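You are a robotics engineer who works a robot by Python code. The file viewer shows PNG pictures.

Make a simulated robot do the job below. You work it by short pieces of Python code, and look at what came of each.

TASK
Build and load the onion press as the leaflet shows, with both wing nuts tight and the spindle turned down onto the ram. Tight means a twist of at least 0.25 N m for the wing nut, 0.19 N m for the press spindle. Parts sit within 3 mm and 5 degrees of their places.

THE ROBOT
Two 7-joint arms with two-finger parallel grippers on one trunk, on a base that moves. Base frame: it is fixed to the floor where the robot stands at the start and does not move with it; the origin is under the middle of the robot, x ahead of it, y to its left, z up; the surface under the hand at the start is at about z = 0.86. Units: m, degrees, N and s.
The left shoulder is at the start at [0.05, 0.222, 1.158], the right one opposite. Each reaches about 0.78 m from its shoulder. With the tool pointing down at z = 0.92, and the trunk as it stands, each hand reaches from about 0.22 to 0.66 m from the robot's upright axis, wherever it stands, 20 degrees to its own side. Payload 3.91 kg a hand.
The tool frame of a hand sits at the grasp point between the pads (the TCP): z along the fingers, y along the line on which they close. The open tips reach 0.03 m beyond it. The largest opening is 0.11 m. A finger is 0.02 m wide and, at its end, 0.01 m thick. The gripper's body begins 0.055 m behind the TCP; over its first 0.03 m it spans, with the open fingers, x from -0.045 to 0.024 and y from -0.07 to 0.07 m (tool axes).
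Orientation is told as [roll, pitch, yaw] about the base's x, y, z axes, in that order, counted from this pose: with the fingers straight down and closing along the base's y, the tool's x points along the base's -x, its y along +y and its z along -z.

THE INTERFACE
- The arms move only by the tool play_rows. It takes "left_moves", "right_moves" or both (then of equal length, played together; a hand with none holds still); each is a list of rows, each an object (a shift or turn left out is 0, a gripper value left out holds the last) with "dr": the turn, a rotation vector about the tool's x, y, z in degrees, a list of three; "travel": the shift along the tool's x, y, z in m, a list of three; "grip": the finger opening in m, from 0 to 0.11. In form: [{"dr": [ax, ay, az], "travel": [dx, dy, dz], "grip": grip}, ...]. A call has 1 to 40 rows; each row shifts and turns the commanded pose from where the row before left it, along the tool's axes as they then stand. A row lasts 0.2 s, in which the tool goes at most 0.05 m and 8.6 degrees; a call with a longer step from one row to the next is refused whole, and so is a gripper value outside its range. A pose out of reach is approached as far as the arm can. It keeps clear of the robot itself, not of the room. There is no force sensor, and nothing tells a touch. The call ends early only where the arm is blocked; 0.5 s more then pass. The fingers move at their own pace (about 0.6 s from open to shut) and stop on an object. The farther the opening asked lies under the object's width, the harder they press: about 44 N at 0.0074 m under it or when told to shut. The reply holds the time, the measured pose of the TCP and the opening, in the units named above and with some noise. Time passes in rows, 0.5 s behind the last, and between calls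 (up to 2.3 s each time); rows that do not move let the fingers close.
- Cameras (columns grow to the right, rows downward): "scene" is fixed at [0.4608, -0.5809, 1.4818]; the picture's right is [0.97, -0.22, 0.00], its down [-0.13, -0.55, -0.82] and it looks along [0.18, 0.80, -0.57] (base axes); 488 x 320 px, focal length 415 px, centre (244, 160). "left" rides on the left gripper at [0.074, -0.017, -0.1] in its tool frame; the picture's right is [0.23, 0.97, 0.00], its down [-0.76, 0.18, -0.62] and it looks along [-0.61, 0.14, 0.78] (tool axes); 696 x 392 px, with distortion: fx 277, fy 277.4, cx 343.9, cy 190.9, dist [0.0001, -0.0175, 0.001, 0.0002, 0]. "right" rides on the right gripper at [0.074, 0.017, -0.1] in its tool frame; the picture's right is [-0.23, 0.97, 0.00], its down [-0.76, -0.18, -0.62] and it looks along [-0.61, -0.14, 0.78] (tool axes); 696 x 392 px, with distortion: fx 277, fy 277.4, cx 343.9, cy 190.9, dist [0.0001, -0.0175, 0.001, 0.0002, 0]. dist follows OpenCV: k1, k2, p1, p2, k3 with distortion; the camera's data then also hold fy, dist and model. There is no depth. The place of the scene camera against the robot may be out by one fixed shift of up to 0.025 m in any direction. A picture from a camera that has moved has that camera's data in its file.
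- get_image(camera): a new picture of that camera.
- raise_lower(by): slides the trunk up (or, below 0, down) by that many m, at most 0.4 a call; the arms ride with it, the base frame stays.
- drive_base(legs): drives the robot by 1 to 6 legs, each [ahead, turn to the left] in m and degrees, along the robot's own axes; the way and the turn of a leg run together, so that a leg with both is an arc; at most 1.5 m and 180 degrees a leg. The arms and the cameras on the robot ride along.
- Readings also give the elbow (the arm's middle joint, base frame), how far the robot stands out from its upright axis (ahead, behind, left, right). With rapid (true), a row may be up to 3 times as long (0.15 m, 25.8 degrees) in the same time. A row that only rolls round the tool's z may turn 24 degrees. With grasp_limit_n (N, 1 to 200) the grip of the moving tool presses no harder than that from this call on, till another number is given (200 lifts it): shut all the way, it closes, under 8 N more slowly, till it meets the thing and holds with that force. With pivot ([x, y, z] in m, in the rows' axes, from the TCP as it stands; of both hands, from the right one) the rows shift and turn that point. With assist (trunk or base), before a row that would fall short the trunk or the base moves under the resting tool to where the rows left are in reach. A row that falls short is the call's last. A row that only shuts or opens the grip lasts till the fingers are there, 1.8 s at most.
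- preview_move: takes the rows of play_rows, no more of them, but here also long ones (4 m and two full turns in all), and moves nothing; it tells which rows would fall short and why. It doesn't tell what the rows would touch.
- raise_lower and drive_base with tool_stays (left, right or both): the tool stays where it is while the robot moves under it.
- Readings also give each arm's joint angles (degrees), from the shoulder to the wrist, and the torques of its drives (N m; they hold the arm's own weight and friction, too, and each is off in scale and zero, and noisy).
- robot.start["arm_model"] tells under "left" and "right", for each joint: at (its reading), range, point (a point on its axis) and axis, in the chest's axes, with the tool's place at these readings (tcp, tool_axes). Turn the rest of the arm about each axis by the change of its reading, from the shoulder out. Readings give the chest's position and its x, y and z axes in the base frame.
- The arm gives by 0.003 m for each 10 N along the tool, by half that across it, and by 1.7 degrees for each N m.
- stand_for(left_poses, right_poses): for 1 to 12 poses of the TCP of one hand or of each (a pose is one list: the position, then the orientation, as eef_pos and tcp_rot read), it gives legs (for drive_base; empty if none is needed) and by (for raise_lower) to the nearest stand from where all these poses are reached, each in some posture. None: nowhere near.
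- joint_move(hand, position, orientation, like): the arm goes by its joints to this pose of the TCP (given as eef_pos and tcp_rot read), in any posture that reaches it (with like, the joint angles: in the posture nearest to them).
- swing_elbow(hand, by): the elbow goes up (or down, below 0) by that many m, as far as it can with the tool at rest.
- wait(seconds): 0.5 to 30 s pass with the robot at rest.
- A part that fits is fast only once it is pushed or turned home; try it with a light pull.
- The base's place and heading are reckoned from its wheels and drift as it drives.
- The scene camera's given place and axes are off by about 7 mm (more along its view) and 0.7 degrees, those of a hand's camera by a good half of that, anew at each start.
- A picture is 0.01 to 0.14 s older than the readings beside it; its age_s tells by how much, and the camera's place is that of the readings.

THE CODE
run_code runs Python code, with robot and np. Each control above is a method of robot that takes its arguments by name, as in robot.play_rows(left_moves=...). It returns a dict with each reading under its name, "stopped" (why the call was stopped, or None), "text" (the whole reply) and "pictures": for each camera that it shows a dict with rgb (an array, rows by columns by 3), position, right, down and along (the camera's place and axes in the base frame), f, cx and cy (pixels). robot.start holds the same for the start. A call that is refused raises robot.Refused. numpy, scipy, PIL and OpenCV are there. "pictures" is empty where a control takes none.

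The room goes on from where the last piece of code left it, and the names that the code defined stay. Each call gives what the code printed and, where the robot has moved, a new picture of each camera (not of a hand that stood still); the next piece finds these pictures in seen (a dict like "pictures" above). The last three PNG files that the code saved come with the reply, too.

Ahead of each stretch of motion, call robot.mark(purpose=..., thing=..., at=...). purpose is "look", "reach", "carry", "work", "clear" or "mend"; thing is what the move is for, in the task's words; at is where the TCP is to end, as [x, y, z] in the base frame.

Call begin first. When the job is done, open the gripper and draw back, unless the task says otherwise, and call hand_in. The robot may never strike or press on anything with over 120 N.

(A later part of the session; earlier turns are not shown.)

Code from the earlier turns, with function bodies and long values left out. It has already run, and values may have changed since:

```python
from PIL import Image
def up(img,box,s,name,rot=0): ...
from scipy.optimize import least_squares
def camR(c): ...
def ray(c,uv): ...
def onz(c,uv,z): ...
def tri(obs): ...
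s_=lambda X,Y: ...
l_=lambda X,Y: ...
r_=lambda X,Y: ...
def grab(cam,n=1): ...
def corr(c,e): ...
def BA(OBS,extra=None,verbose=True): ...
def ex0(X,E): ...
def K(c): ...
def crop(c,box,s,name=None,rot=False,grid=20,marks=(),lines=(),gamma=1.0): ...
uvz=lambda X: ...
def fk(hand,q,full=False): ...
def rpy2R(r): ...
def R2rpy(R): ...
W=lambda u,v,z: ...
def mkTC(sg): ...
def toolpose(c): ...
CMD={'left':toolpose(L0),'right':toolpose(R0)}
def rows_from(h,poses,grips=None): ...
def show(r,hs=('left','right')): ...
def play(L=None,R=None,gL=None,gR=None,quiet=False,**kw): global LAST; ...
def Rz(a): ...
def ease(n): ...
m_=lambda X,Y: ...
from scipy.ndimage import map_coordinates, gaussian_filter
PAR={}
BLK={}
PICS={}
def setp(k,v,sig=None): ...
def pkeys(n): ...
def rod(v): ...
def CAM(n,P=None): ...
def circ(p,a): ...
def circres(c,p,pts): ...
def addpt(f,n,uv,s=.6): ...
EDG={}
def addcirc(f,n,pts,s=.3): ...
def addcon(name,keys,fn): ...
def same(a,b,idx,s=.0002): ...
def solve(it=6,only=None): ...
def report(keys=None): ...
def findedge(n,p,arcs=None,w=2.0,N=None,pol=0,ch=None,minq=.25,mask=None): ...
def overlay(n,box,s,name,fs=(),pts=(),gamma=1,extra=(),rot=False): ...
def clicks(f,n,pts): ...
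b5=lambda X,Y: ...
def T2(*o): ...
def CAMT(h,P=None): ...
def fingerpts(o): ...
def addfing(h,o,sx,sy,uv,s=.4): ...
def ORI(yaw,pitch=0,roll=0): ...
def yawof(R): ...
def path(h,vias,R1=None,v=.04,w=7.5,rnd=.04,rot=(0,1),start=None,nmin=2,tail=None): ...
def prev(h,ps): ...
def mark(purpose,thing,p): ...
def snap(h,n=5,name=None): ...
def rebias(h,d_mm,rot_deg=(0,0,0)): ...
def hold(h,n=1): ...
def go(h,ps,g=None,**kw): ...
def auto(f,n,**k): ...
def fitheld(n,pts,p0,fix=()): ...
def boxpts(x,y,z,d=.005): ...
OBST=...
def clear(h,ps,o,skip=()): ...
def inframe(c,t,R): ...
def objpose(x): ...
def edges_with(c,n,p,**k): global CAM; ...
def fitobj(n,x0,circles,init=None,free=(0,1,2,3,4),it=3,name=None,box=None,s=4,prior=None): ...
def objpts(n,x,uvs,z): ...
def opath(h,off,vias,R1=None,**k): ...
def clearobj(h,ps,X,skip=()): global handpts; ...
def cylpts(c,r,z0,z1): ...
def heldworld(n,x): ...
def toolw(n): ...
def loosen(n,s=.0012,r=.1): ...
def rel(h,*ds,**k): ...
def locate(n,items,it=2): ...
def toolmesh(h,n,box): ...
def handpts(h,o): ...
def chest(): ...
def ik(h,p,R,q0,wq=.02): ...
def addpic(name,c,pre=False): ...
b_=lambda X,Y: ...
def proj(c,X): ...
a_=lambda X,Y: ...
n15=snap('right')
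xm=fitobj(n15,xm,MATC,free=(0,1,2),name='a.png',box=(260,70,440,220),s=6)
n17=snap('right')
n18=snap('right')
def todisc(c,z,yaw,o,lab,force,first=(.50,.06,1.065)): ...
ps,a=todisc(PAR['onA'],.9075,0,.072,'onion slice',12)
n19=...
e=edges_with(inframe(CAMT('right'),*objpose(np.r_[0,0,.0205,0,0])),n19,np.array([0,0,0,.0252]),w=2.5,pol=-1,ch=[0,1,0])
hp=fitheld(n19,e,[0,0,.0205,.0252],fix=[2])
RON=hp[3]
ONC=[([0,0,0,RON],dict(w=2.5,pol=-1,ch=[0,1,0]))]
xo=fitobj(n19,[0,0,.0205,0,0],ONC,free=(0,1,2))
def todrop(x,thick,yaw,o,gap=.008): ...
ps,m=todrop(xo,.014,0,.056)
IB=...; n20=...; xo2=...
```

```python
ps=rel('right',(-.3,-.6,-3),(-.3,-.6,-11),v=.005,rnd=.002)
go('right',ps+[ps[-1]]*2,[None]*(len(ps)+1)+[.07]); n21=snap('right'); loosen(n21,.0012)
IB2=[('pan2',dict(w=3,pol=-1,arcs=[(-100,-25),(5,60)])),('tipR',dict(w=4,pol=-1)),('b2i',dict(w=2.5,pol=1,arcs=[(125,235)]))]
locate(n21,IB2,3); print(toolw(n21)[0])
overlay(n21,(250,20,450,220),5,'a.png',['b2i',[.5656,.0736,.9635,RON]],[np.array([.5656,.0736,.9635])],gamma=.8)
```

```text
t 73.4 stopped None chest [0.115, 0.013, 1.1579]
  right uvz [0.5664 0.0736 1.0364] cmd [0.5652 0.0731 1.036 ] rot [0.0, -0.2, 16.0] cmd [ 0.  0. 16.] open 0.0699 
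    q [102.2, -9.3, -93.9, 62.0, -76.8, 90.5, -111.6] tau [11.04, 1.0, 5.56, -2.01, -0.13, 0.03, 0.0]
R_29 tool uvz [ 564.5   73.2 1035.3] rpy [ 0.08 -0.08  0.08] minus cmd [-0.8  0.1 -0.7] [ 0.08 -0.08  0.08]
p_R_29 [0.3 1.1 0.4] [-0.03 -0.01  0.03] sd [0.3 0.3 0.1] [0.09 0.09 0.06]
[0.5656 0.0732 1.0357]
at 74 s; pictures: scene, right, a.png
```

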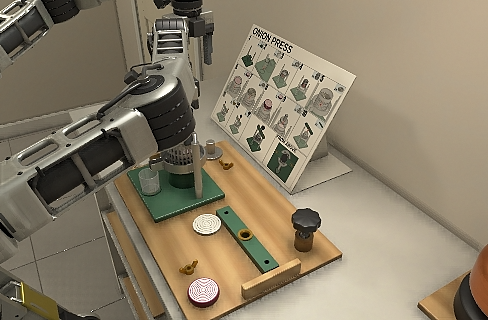

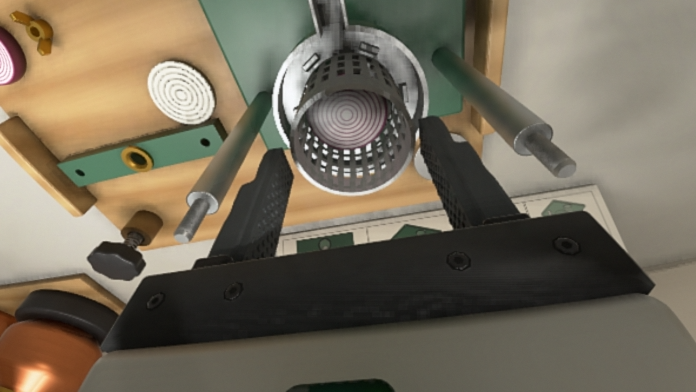

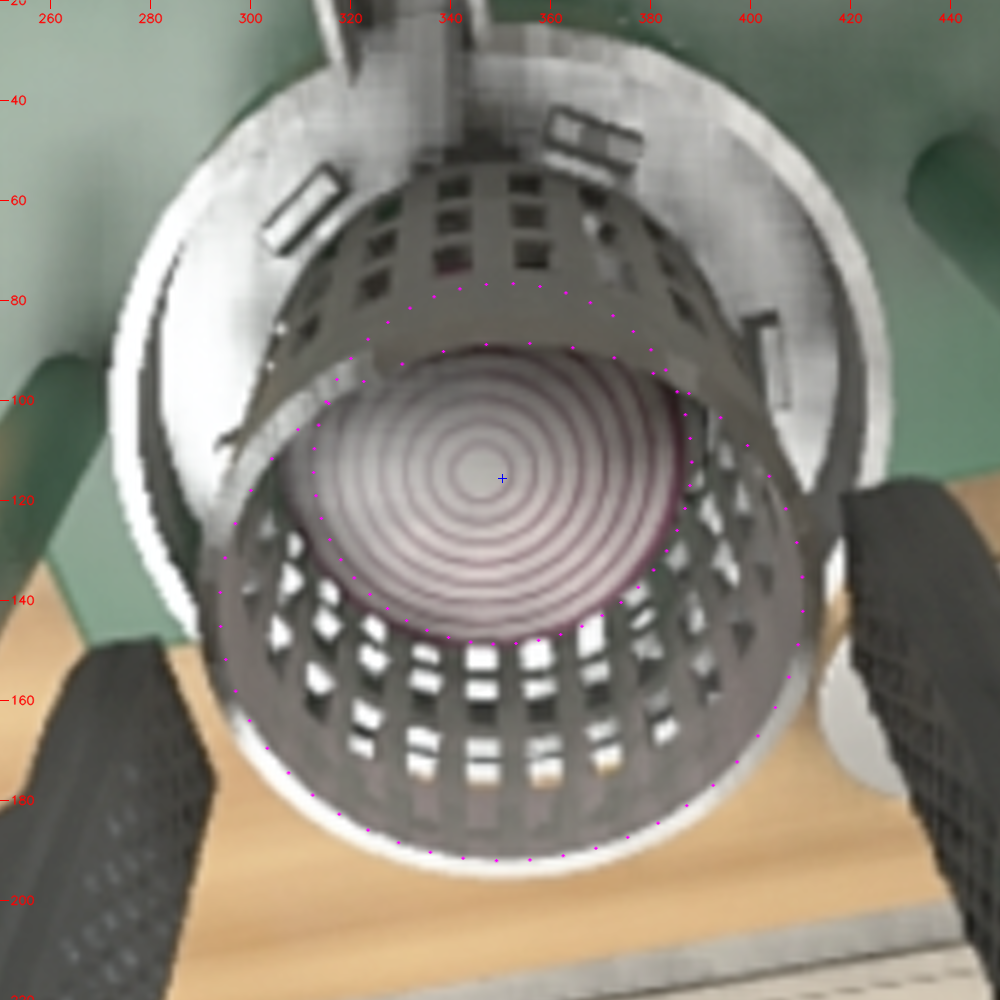

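```python
def ringcentre(n,c0,z,rmax,arc=None,ch=1,c=None):
    """centre (u,v) of a concentric pattern on the plane z: least variance round the rings"""
    c=c or CAM(n); img=PICS[n]['rgb'][...,ch].astype(np.float32); img=gaussian_filter(img,.6)/(gaussian_filter(img,3)+5)
    rr=np.arange(.002,rmax,.0003)[:,None]; a=np.linspace(0,2*np.pi,72,endpoint=False)[None]
    def prof(p):
        X=np.stack([p[0]+rr*np.cos(a),p[1]+rr*np.sin(a),z+0*rr*a],-1); q=proj(c,X); return map_coordinates(img,[q[...,1],q[...,0]],order=1)
    f=lambda p:(lambda I:(I-I.mean(1,keepdims=True)).ravel())(prof(p))
    g=[(np.sum(f(np.array(c0)+[i,j])**2),i,j) for i in np.arange(-.002,.0021,.0004) for j in np.arange(-.002,.0021,.0004)]; _,i,j=min(g)
    s=least_squares(f,np.array(c0)+[i,j],x_scale=.001,diff_step=1e-4); return s.x,rr[:,0],prof(s.x).mean(1)
from scipy.signal import argrelmin
def mins(r,p):
    i=argrelmin(p,order=2)[0]; return np.round(1000*(r[i]+.0003*.5*(p[i-1]-p[i+1])/(p[i-1]-2*p[i]+p[i+1])),2)
c_=heldworld(n20,xo2)[0]; x,r,p=ringcentre(n20,c_[:2],c_[2],.022); print('in hand',x,mins(r,p))
for z in(.962,.9635,.965):
    x,r,p=ringcentre(n21,onz(CAM(n21),(346.3,114.3),z)[:2],z,.016); print(z,x,mins(r,p))
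c_=heldworld(n15,xm)[0]; x,r,p=ringcentre(n15,c_[:2],c_[2],.027); print('mat in hand',x,mins(r,p))
PAR['p_'+n18]=PAR['p_'+n17].copy()
for z in(.9495,):
    x,r,p=ringcentre(n18,onz(CAM(n18),(349.4,106.8),z)[:2],z,.013); print('mat',z,x,mins(r,p))
report(['ped','pedb','pan2','b2i','tipL','tipR'])
```

```text
in hand [0.5654 0.0748] [ 3.89  6.94  9.97 13.03 16.11 19.12]
0.962 [0.5649 0.071 ] [ 3.91  7.02 10.07 13.21]
0.9635 [0.5643 0.0711] [ 3.88  6.97  9.98 13.1 ]
0.965 [0.5637 0.0712] [ 3.85  6.9   9.89 12.99]
mat in hand [ 0.5446 -0.1584] [ 5.    9.96 14.99 20.03 25.02]
mat 0.9495 [0.5657 0.0728] [ 4.95 10.02]
ped [564.3  73.7 931.9  33.3] sd [0.3 0.3 1.7 0.2] R2:0.08 L1:0.41 R_5:0.14
pedb [564.3  73.8 889.3  39.6] sd [0.3 0.3 1.6 0.1] R2:0.17 L2:0.41 R_5:0.14 R_10:0.16 R_11:0.15 R_12:0.19
pan2 [564.7  73.6 961.3  50.9] sd [0.3 0.2 1.5 0.1] L_16:0.22 R_12:0.29 L_19:0.22 L_20:0.19 R_24:0.23 R_25:0.47 R_28:0.67 R_29:0.56
b2i [ 565.6   73.6 1004.5   31.4] sd [0.3 0.3 1.6 0.1] L_20:0.14 R_24:0.26 R_28:1.26 R_29:0.17
tipL [ 564.   151.8 1054.8    2.9] sd [0.3 0.3 1.5 0. ] L_19:0.15 R_5:0.12 R_24:0.13 R_25:0.08
tipR [ 565.    -4.3 1054.5    2.9] sd [0.3 0.3 1.5 0. ] R_24:0.17 R_25:0.71 R_28:0.19 R_29:1.24
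at 74 s; pictures: none, as the robot has not moved
```

```python
tw=toolw(n21)[0]
dz=(.964+.0289-.0008-tw[2])*1000; print(dz)
ps=rel('right',(-1,-1.5,dz+6),(-1,-1.5,dz),v=.016,rnd=.001,tail=3)
mark('mend','onion slice',uvz(ps[-1][0]))
go('right',hold('right')+ps,[.008]+[None]*len(ps)); n22=snap('right'); loosen(n22,.0012)
IB3=[('pan2',dict(w=3,pol=-1,arcs=[(-100,-25),(5,60)])),('pbR',dict(w=2.5,pol=1,arcs=[(60,170)])),('b2i',dict(w=3,pol=1,arcs=[(-100,-35),(35,100)]))]
overlay(n22,(230,20,470,240),4,'a.png',['b2i','pan2',[.5641,.0711,.964,RON]],[np.array([.5641,.0711,.964])],gamma=.8)
```

```text
-43.59301789648584
t 79.6 stopped None chest [0.1148, 0.0128, 1.158]
  right uvz [0.5633 0.0711 0.9927] cmd [0.5642 0.0716 0.9924] rot [0.0, -0.1, 16.0] cmd [ 0.  0. 16.] open 0.0096 
    q [98.1, -8.6, -96.6, 64.5, -79.5, 86.4, -110.2] tau [10.18, 0.92, 4.92, -1.09, -0.14, -0.09, 0.01]
R_30 tool uvz [564.2  71.8 993.7] rpy [ 0.03 -0.16  0.05] minus cmd [-0.   0.2  1.3] [ 0.03 -0.16  0.05]
at 80 s; pictures: scene, right, a.png
```

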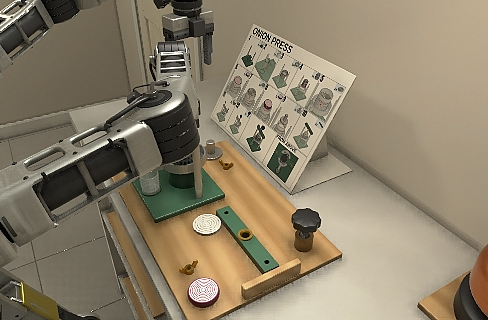

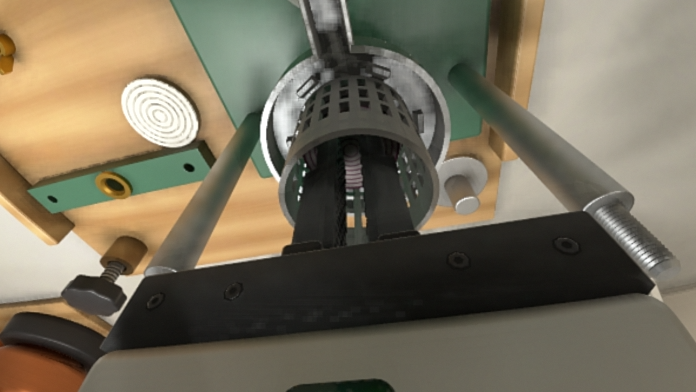

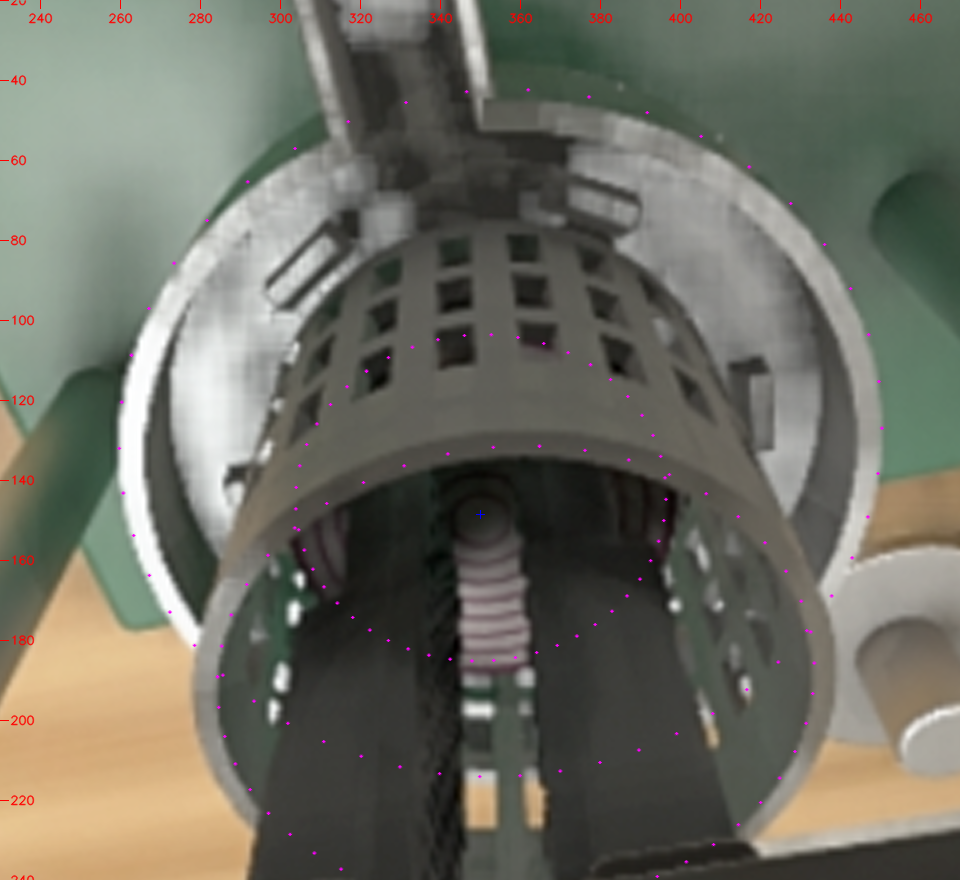

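```python
ps=rel('right',(0,0,-.8),nmin=1)+[]
p,R=ps[-1]; ps+=[(p+W(.0002,.001*k,0),R) for k in(1,2,2.9)]
mark('mend','onion slice',uvz(ps[-1][0]))
go('right',ps); n23=snap('right'); loosen(n23,.0012)
for n in(n22,n23): locate(n,[('pan2',dict(w=3,pol=-1,arcs=[(-100,-25),(5,90)])),('b2i',dict(w=3,pol=1,arcs=[(-135,-100),(100,135)]))],3); print(toolw(n)[0])
im=[crop(PICS[n],(280,110,440,230),5,None,gamma=.5,marks=[proj(CAM(n),np.array([.5641,.0711,.964])),proj(CAM(n),np.array([.5645,.0737,.964]))]) for n in(n22,n23)]
Image.fromarray(np.vstack(im)).save('a.png')
```

```text
t 80.6 stopped None chest [0.1147, 0.0127, 1.158]
  right uvz [0.5644 0.0727 0.9915] cmd [0.5644 0.0745 0.9916] rot [0.0, -0.1, 15.9] cmd [ 0.  0. 16.] open 0.0098 
    q [98.0, -9.2, -96.6, 63.5, -79.4, 86.6, -110.6] tau [9.35, 0.15, 4.43, -1.34, -0.27, -0.26, 0.02]
R_31 tool uvz [564.9  74.  993.3] rpy [-0.03 -0.02  0.05] minus cmd [ 0.5 -0.5  1.7] [-0.03 -0.02  0.05]
p_R_30 [ 0.1 -0.9 -0.3] [ 0.01 -0.03 -0.03] sd [0.2 0.3 0.1] [0.1  0.09 0.09]
[0.5634 0.0721 0.9934]
p_R_31 [-0.2 -0.3 -0.2] [ 0.   -0.04 -0.03] sd [0.2 0.3 0.1] [0.1  0.09 0.09]
[0.5645 0.0738 0.9933]
at 81 s; pictures: scene, a.png
```

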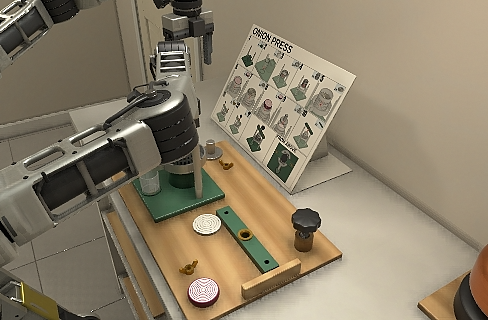

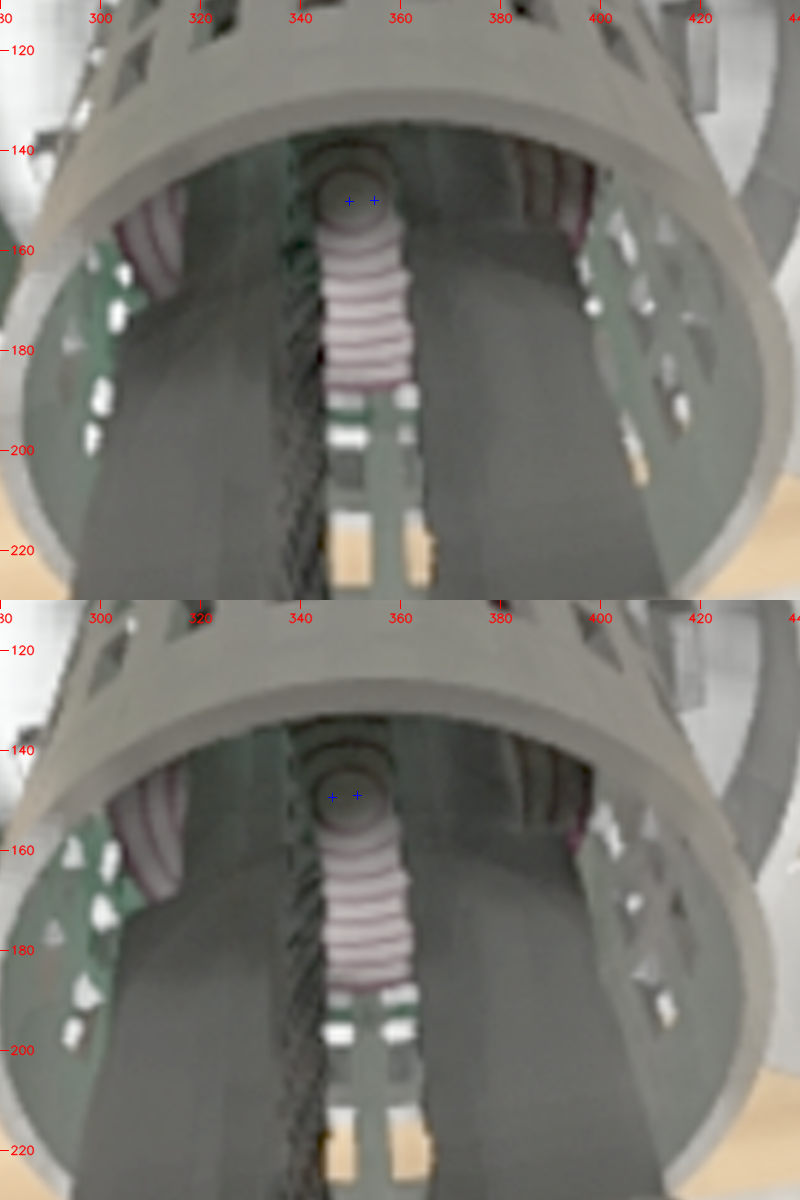

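```python
p=uvz(CMD['right'][0]); mA=PAR['cmA']
ps=path('right',[(p[0],p[1],1.065),(.515,.05,1.07),(.505,-.075,1.05),(mA[0],mA[1]-.001,.97),(mA[0],mA[1]-.001,.9058)],ORI(15),rnd=[.025,.03,.05,.03],rot=(.25,.7),tail=4.5)
n=len(ps); clear('right',ps[:4],.01,skip=('bask','pan')); 
sv=CMD['right']; CMD['right']=ps[3]; a=clear('right',ps[4:],.07); CMD['right']=sv
print([np.round(uvz(q[0]),3).tolist() for q in ps[:6]])
if a>.006 and prev('right',ps):
    mark('reach','press mat',uvz(ps[-1][0]))
    go('right',ps+[ps[-1]]*2,[None]*5+[.07]*(n-4)+[0.0],grasp_limit_n=15); n24=snap('right')
    xm=fitobj(n24,[0,0,.024,0,0],[([0,0,0,.0293],dict(w=4,pol=-1))],free=(0,1,2),name='a.png',box=(260,70,440,220),s=6)
```

```text
clear {'postL': (10, 'body'), 'postR': (12, 'body'), 'ped': (26, 'finger'), 'spout': (37, 'finger')}
clear {'postL': (38, 'finger'), 'postR': (10, 'body'), 'bask': (32, 'finger')}
[[0.564, 0.074, 0.997], [0.564, 0.074, 1.013], [0.564, 0.074, 1.04], [0.545, 0.065, 1.067], [0.518, 0.04, 1.068], [0.511, 0.004, 1.063]]
preview 14 every row is in reach
t 84.9 stopped None chest [0.1153, 0.014, 1.1591]
  right uvz [ 0.5443 -0.0827  0.9046] cmd [ 0.5454 -0.0824  0.9058] rot [-0.2, -0.1, 30.9] cmd [ 0.  0. 31.] open 0.0579 
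    q [90.0, 20.6, -102.0, 94.5, -91.1, 78.1, -123.6] tau [10.9, -0.08, 6.04, 0.21, -0.16, 0.02, 0.01]
R_32 tool uvz [545.6 -81.5 906. ] rpy [-0.12 -0.05 15.12] minus cmd [0.2 0.9 0.2] [-0.1  -0.07  0.12]
in hand mm [-0.65 -0.07 25.06] tilt deg [0. 0.] n [88] med 0.38
at 85 s; pictures: scene, right, a.png
```

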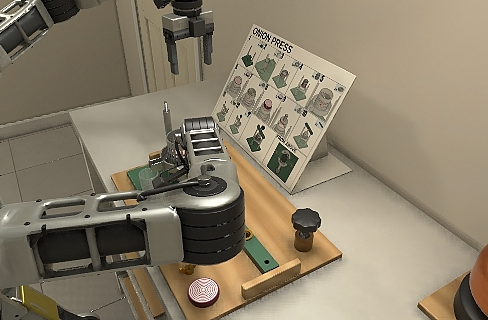

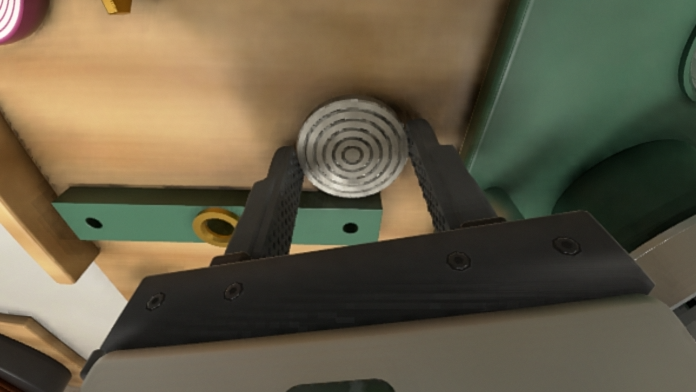

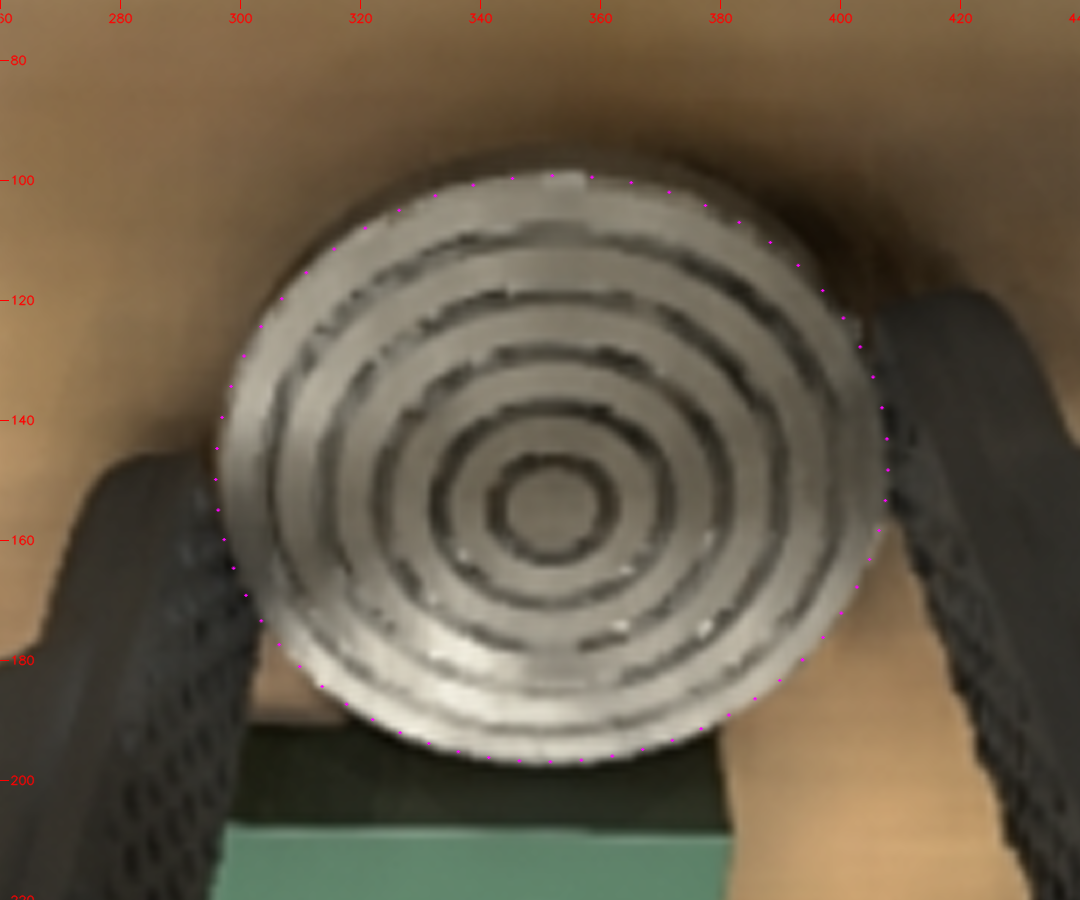

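```python
def discinhand(n,zt,rmax):
    c=inframe(CAMT(PICS[n]['cam']),*objpose(np.r_[0,0,zt,0,0])); x,r,p=ringcentre(n,np.array([1e-4,1e-4]),0.,rmax,c=c); print('disc',np.round([-x[0]*1e3,x[1]*1e3],2),mins(r,p)); return np.r_[-x[0],x[1],zt,0,0]
xm=discinhand(n24,.0246,.027)
p=uvz(CMD['right'][0]+CMD['right'][1]@xm[:3]); b=PAR['b2']
TG=np.array([.5652,.0732])
ps=opath('right',xm[:3],[(p[0],p[1],.97),(.51,-.075,1.05),(.51,.06,1.05),(TG[0],TG[1],1.045),(TG[0],TG[1],1.020)],ORI(0),rnd=[.03,.05,.035,.02],rot=(.35,.8))
a=clear('right',ps,.059); c=clearobj('right',ps,cylpts(xm[:3],.03,0,.007))
if min(a,c)>.005 and prev('right',ps):
    mark('carry','press mat',uvz(ps[-1][0])-[0,0,.009]); go('right',ps); n25=snap('right'); loosen(n25,.0012)
    xm=discinhand(n25,.0246,.027)
    IB=[('pan2',dict(w=3.5,pol=-1,arcs=[(-100,-25),(5,100)])),('tipR',dict(w=4,pol=-1))]
    locate(n25,IB,3); print(heldworld(n25,xm)[0],toolw(n25)[0])
    overlay(n25,(160,10,580,250),3,'a.png',['b2','b2i','pan2','tipR','tipL'])
```

```text
disc [-0.82 -0.01] [ 4.93 10.   15.   19.97 24.91]
clear {'postL': (22, 'finger'), 'postR': (10, 'body'), 'bask': (10, 'finger')}
clear {'postR': (17, 'held'), 'bask': (8, 'held')}
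preview 13 every row is in reach
t 87.8 stopped None chest [0.1153, 0.0135, 1.1573]
  right uvz [0.5643 0.0746 1.0452] cmd [0.5644 0.0732 1.0446] rot [0.1, 0.2, 16.1] cmd [ 0.  0. 16.] open 0.0579 
    q [102.9, -9.6, -93.0, 61.4, -76.3, 91.6, -111.8] tau [11.18, 1.79, 5.34, -1.08, -0.21, -0.08, 0.06]
R_33 tool uvz [ 564.3   75.  1045.4] rpy [-0.03  0.05  0.23] minus cmd [-0.1  1.8  0.8] [-0.03  0.05  0.23]
disc [-0.8  -0.04] [ 4.81  9.91 14.92 19.91 24.89]
p_R_33 [-0.5 -0.4  0.3] [ 0.01 -0.   -0.01] sd [0.3 0.3 0.2] [0.09 0.09 0.07]
[0.5647 0.0745 1.0203] [0.564  0.0745 1.0449]
at 88 s; pictures: scene, right, a.png
```

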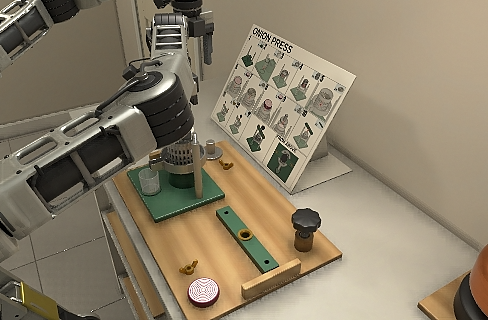

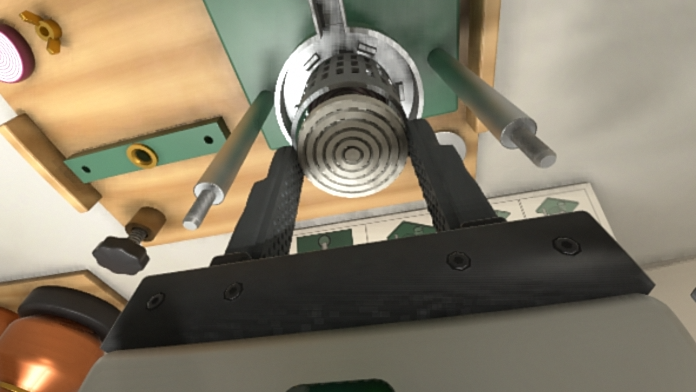

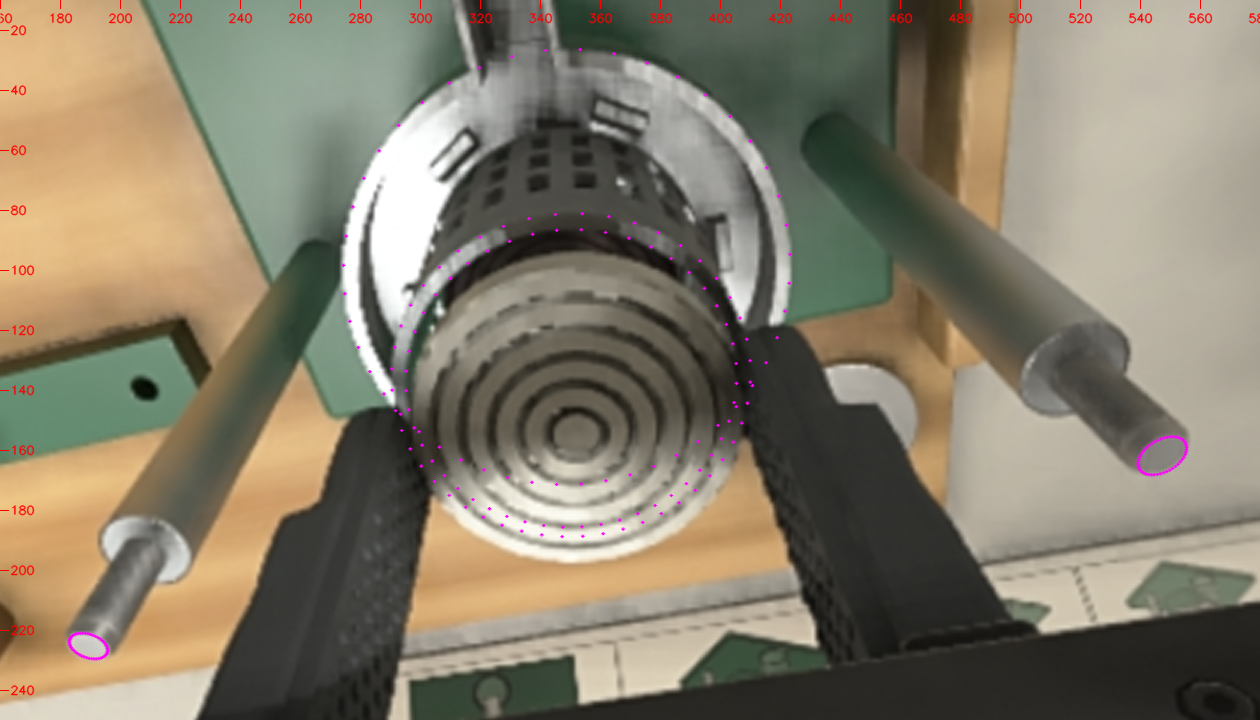

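```python
ps=rel('right',(.1,-.1,-9.8),v=.005)
go('right',ps+[ps[-1]]*2,[None]*(len(ps)+1)+[.07]); n26=snap('right'); loosen(n26,.0012)
locate(n26,IB2,3); print(toolw(n26)[0])
overlay(n26,(250,20,450,220),5,'a.png',['b2i',[.5656,.0736,.9715,.0293]],[np.array([.5645,.0737,.9715])],gamma=.8)
for z in(.970,.9715,.973):
    x,r,p=ringcentre(n26,np.array([.5652,.0735]),z,.018); print(z,x,mins(r,p))
```

```text
t 88.7 stopped None chest [0.1153, 0.0134, 1.1574]
  right uvz [0.5642 0.0732 1.0355] cmd [0.5645 0.0731 1.0348] rot [0.1, 0.2, 16.1] cmd [ 0.  0. 16.] open 0.0697 
    q [101.9, -9.3, -93.6, 62.1, -77.0, 90.6, -111.6] tau [10.65, 1.21, 5.42, -1.15, -0.14, 0.04, 0.0]
R_34 tool uvz [ 564.8   73.1 1035.6] rpy [0.06 0.04 0.26] minus cmd [0.4 0.  0.8] [0.06 0.04 0.26]
p_R_34 [ 0.3 -0.8 -0.2] [0.   0.   0.05] sd [0.3 0.3 0.1] [0.09 0.09 0.06]
[0.5642 0.0736 1.0353]
0.97 [0.5674 0.0721] [ 4.94  9.94 15.01]
0.9715 [0.5667 0.0723] [ 4.9   9.86 14.9 ]
0.973 [0.566  0.0724] [ 4.86  9.78 14.74]
at 89 s; pictures: scene, right, a.png
```

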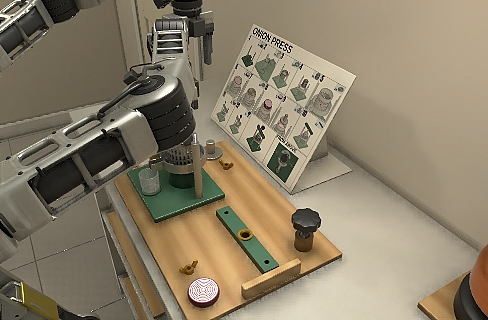

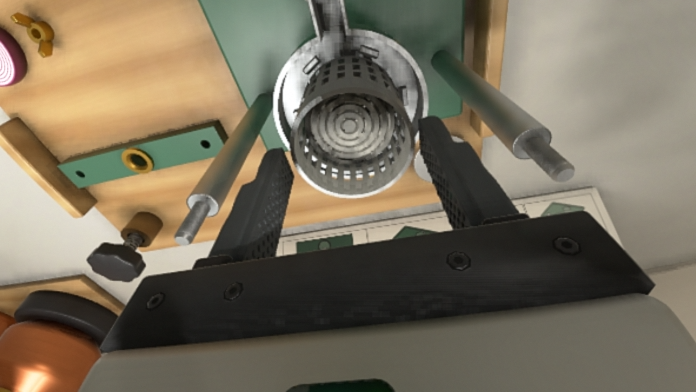

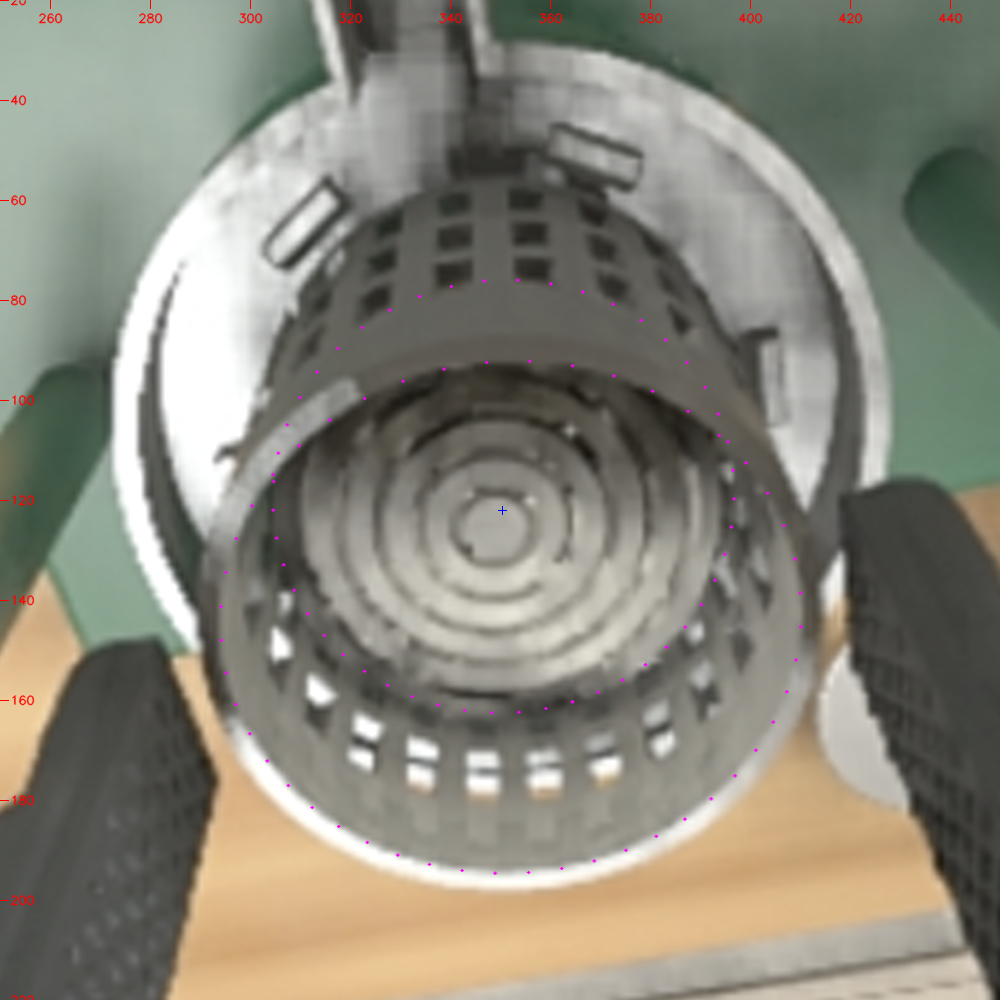

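```python
tw=toolw(n26)[0]; dz=(1.0008-.0013-tw[2])*1000; print(dz)
ps=rel('right',(1.5,-1,dz+6),(1.5,-1,dz),v=.016,rnd=.001,tail=3)
p,R=ps[-1]; ps+=[(p,R)]+[(p+W(-.0017*k,.0016*k,0),R) for k in(.5,1)]
mark('mend','press mat',uvz(ps[-1][0]))
go('right',hold('right')+ps,[.008]+[None]*len(ps)); n27=snap('right'); loosen(n27,.0012)
IB3=[('pan2',dict(w=3,pol=-1,arcs=[(-100,-25),(5,90)])),('b2i',dict(w=3,pol=1,arcs=[(-135,-100),(100,135)]))]
locate(n27,IB3,3); print(toolw(n27)[0])
overlay(n27,(280,100,440,230),6,'a.png',['b2i'],[np.array([.5668,.0723,.971]),np.array([.5645,.0737,.971])],gamma=.5)
```

```text
-35.810357984732974
t 94.7 stopped None chest [0.1151, 0.0133, 1.1573]
  right uvz [0.5656 0.0746 1.0011] cmd [0.5643 0.0737 0.999 ] rot [0.1, 0.1, 16.1] cmd [ 0.  0. 16.] open 0.0095 
    q [98.6, -9.3, -95.9, 63.0, -79.2, 87.4, -111.0] tau [9.97, 0.27, 4.97, -1.14, 0.04, -0.1, 0.12]
R_35 tool uvz [ 564.4   74.9 1002.1] rpy [-0.03  0.07  0.23] minus cmd [0.1 1.2 3.1] [-0.03  0.07  0.23]
p_R_35 [-0.4  0.1  1.3] [-0.01 -0.03 -0.02] sd [0.2 0.3 0.1] [0.1  0.09 0.09]
[0.5652 0.0743 1.0012]
at 95 s; pictures: scene, right, a.png
```

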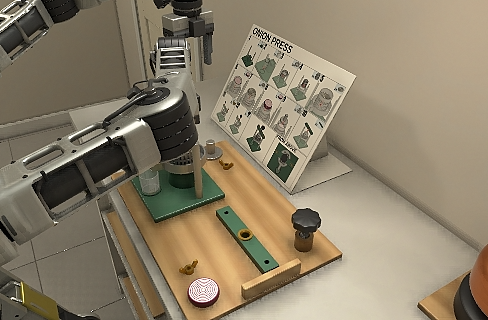

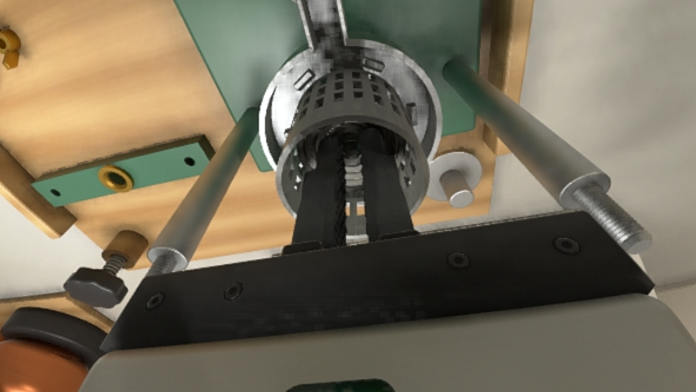

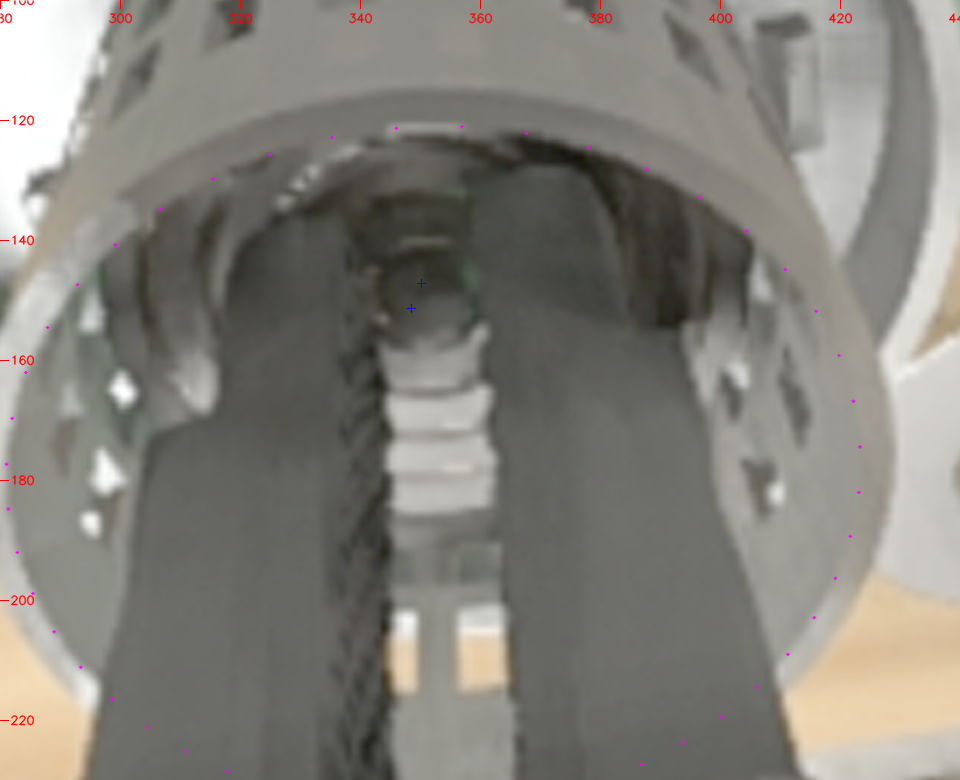

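```python
X=onz(CAM(n27),[(351.8,157),(352.5,164.7),(353,172),(353.3,179),(353.5,186)],.971); print(X, np.hypot(X[:,0]-.5655,X[:,1]-.074))
p=uvz(CMD['right'][0]); oB=PAR['onB']
ps=path('right',[(p[0],p[1],1.065),(.505,.05,1.07),(oB[0],oB[1],1.02),(oB[0],oB[1]-.0005,.9078)],ORI(0),rnd=[.025,.04,.08],tail=4.5)
n=len(ps); sv=CMD['right']; CMD['right']=ps[3]; a=clear('right',ps[4:],.068); CMD['right']=sv
print([np.round(uvz(q[0]),3).tolist() for q in ps[:6]])
if a>.006 and prev('right',ps):
    mark('reach','onion slice',uvz(ps[-1][0]))
    go('right',ps+[ps[-1]]*2,[None]*5+[.068]*(n-4)+[0.0],grasp_limit_n=12); n28=snap('right')
    xo=fitobj(n28,[0,0,.0205,0,0],[([0,0,0,RON],dict(w=4,pol=-1,ch=[0,1,0]))],free=(0,1,2),name='a.png',box=(260,70,440,220),s=6)
```

```text
[[0.5707 0.0733 0.971 ]
 [0.5757 0.0727 0.971 ]
 [0.5807 0.0719 0.971 ]
 [0.5856 0.0711 0.971 ]
 [0.5907 0.0702 0.971 ]] [0.0052 0.0103 0.0153 0.0203 0.0255]
clear {'postR': (20, 'finger'), 'bask': (32, 'finger')}
[[0.564, 0.074, 1.004], [0.564, 0.074, 1.021], [0.564, 0.073, 1.047], [0.538, 0.063, 1.067], [0.509, 0.04, 1.067], [0.499, 0.004, 1.062]]
preview 17 every row is in reach
t 99.5 stopped None chest [0.1148, 0.0132, 1.1566]
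  right uvz [ 0.4656 -0.2333  0.907 ] cmd [ 0.4659 -0.2332  0.9078] rot [0.0, 0.2, 15.7] cmd [ 0.  0. 16.] open 0.0552 
    q [91.6, 54.4, -104.3, 122.2, -96.1, 78.6, -114.0] tau [8.2, -0.52, 5.94, -0.12, -0.08, 0.0, -0.04]
R_36 tool uvz [ 464.6 -234.1  909.2] rpy [-0.08  0.17 -0.18] minus cmd [-1.2 -1.   1.4] [-0.08  0.17 -0.18]
in hand mm [-0.12 -0.05 20.79] tilt deg [0. 0.] n [90] med 0.12
at 100 s; pictures: scene, right, a.png
```

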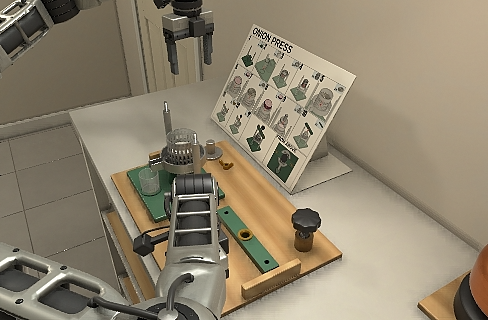

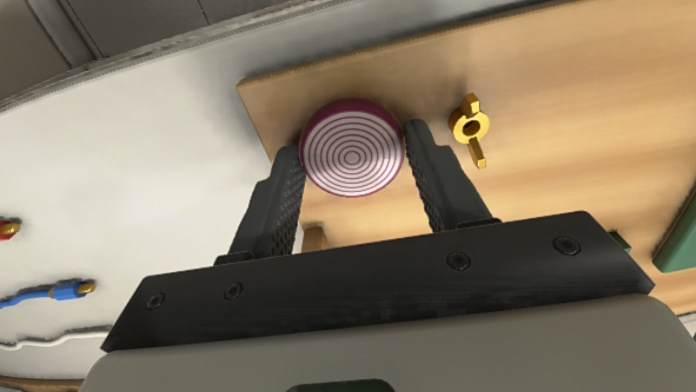

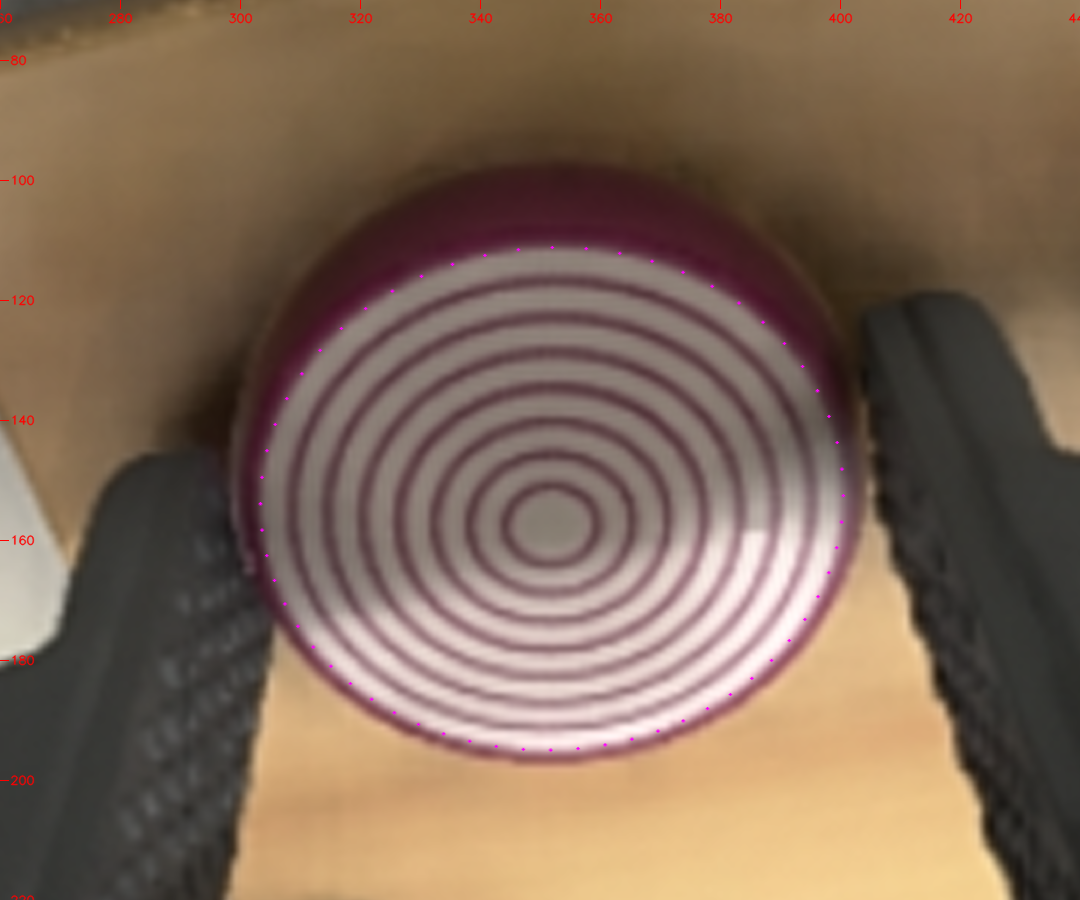

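```python
p=uvz(CMD['right'][0])
ps=path('right',[(p[0],p[1],1.01),(.495,.06,1.075),(.5646,.0738,1.072),(.5646,.0738,1.0355)],rnd=[.07,.04,.02],tail=6)
a=clear('right',ps,.056,skip=('bask',)); c=clearobj('right',ps[:-4],cylpts(xo[:3],.028,0,.014))
print([np.round(uvz(q[0]),4).tolist() for q in ps[-6:]])
if min(a,c)>.005 and prev('right',ps):
    mark('carry','onion slice',uvz(ps[-1][0])); go('right',ps); n29=snap('right'); loosen(n29,.0012)
    xo2=fitobj(n29,xo,ONC,prior=[.002,.001,.001,.02,.05])
    locate(n29,IB,3); print(heldworld(n29,xo2)[0],toolw(n29)[0])
```

```text
clear {'postL': (23, 'finger'), 'postR': (22, 'finger')}
clear {'postR': (40, 'held'), 'bask': (32, 'held')}
[[0.5151, 0.0618, 1.0736], [0.5429, 0.0695, 1.0729], [0.562, 0.0733, 1.064], [0.5646, 0.0738, 1.0484], [0.5646, 0.0738, 1.0387], [0.5646, 0.0738, 1.0355]]
preview 17 every row is in reach
t 103.2 stopped None chest [0.1155, 0.0142, 1.1572]
  right uvz [0.5651 0.0752 1.035 ] cmd [0.5646 0.0738 1.0355] rot [-0.1, 0.2, 15.7] cmd [ 0.  0. 16.] open 0.055 
    q [101.9, -9.7, -93.6, 61.6, -76.9, 90.9, -111.3] tau [11.25, 2.01, 5.51, -1.49, -0.2, -0.11, -0.05]
R_37 tool uvz [ 564.2   74.9 1034.7] rpy [ 0.02  0.29 -0.19] minus cmd [-0.4  1.1 -0.8] [ 0.02  0.29 -0.19]
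in hand mm [-0.18 -0.08 20.88] tilt deg [-0.16 -0.01] n [90] med 0.02
p_R_37 [-0.2  0.6 -0.3] [-0.01 -0.   -0.01] sd [0.3 0.3 0.1] [0.09 0.09 0.07]
[0.5646 0.0745 1.0145] [0.5645 0.0746 1.0354]
at 103 s; pictures: scene, right
```

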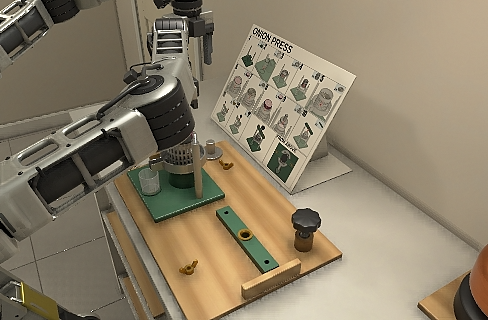

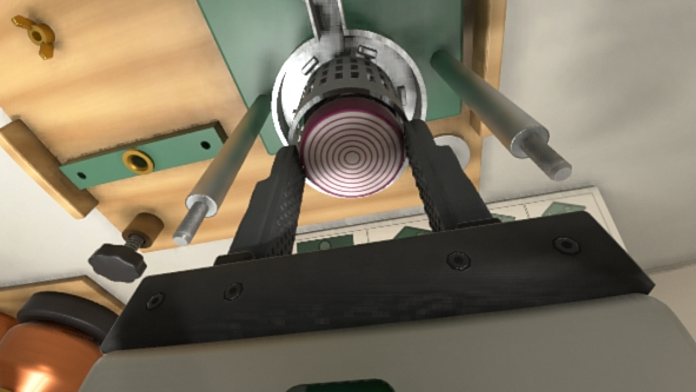

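```python
mark('clear','onion slice',uvz(CMD['right'][0]))
go('right',hold('right'),.07); n30=snap('right'); loosen(n30,.0012)
locate(n30,IB2,3); print(toolw(n30)[0])
overlay(n30,(250,20,450,220),5,'a.png',['b2i',[.5645,.0737,.9857,RON]],[np.array([.5645,.0737,.9857])],gamma=.8)
for z in(.9845,.9857,.987):
    x,r,p=ringcentre(n30,np.array([.5648,.0735]),z,.018); print(z,x,mins(r,p))
```

```text
t 103.8 stopped None chest [0.1155, 0.0142, 1.1572]
  right uvz [0.5652 0.0751 1.035 ] cmd [0.5646 0.0738 1.0355] rot [-0.1, 0.2, 15.7] cmd [ 0.  0. 16.] open 0.0698 
    q [101.9, -9.7, -93.6, 61.6, -76.9, 90.9, -111.4] tau [11.57, 1.27, 4.96, -1.32, -0.12, 0.08, 0.0]
R_38 tool uvz [ 564.4   74.8 1034.7] rpy [ 0.03  0.28 -0.18] minus cmd [-0.2  1.  -0.8] [ 0.03  0.28 -0.18]
p_R_38 [-0.2  0.6 -0.3] [-0.04 -0.03  0.05] sd [0.3 0.3 0.1] [0.09 0.09 0.06]
[0.5647 0.0744 1.0354]
0.9845 [0.5658 0.0749] [ 3.92  7.02 10.08 13.18 16.27]
0.9857 [0.5652 0.075 ] [ 3.89  6.96  9.99 13.07 16.14]
0.987 [0.5645 0.0751] [ 3.86  6.9   9.9  12.97 16.01]
at 104 s; pictures: scene, right, a.png
```

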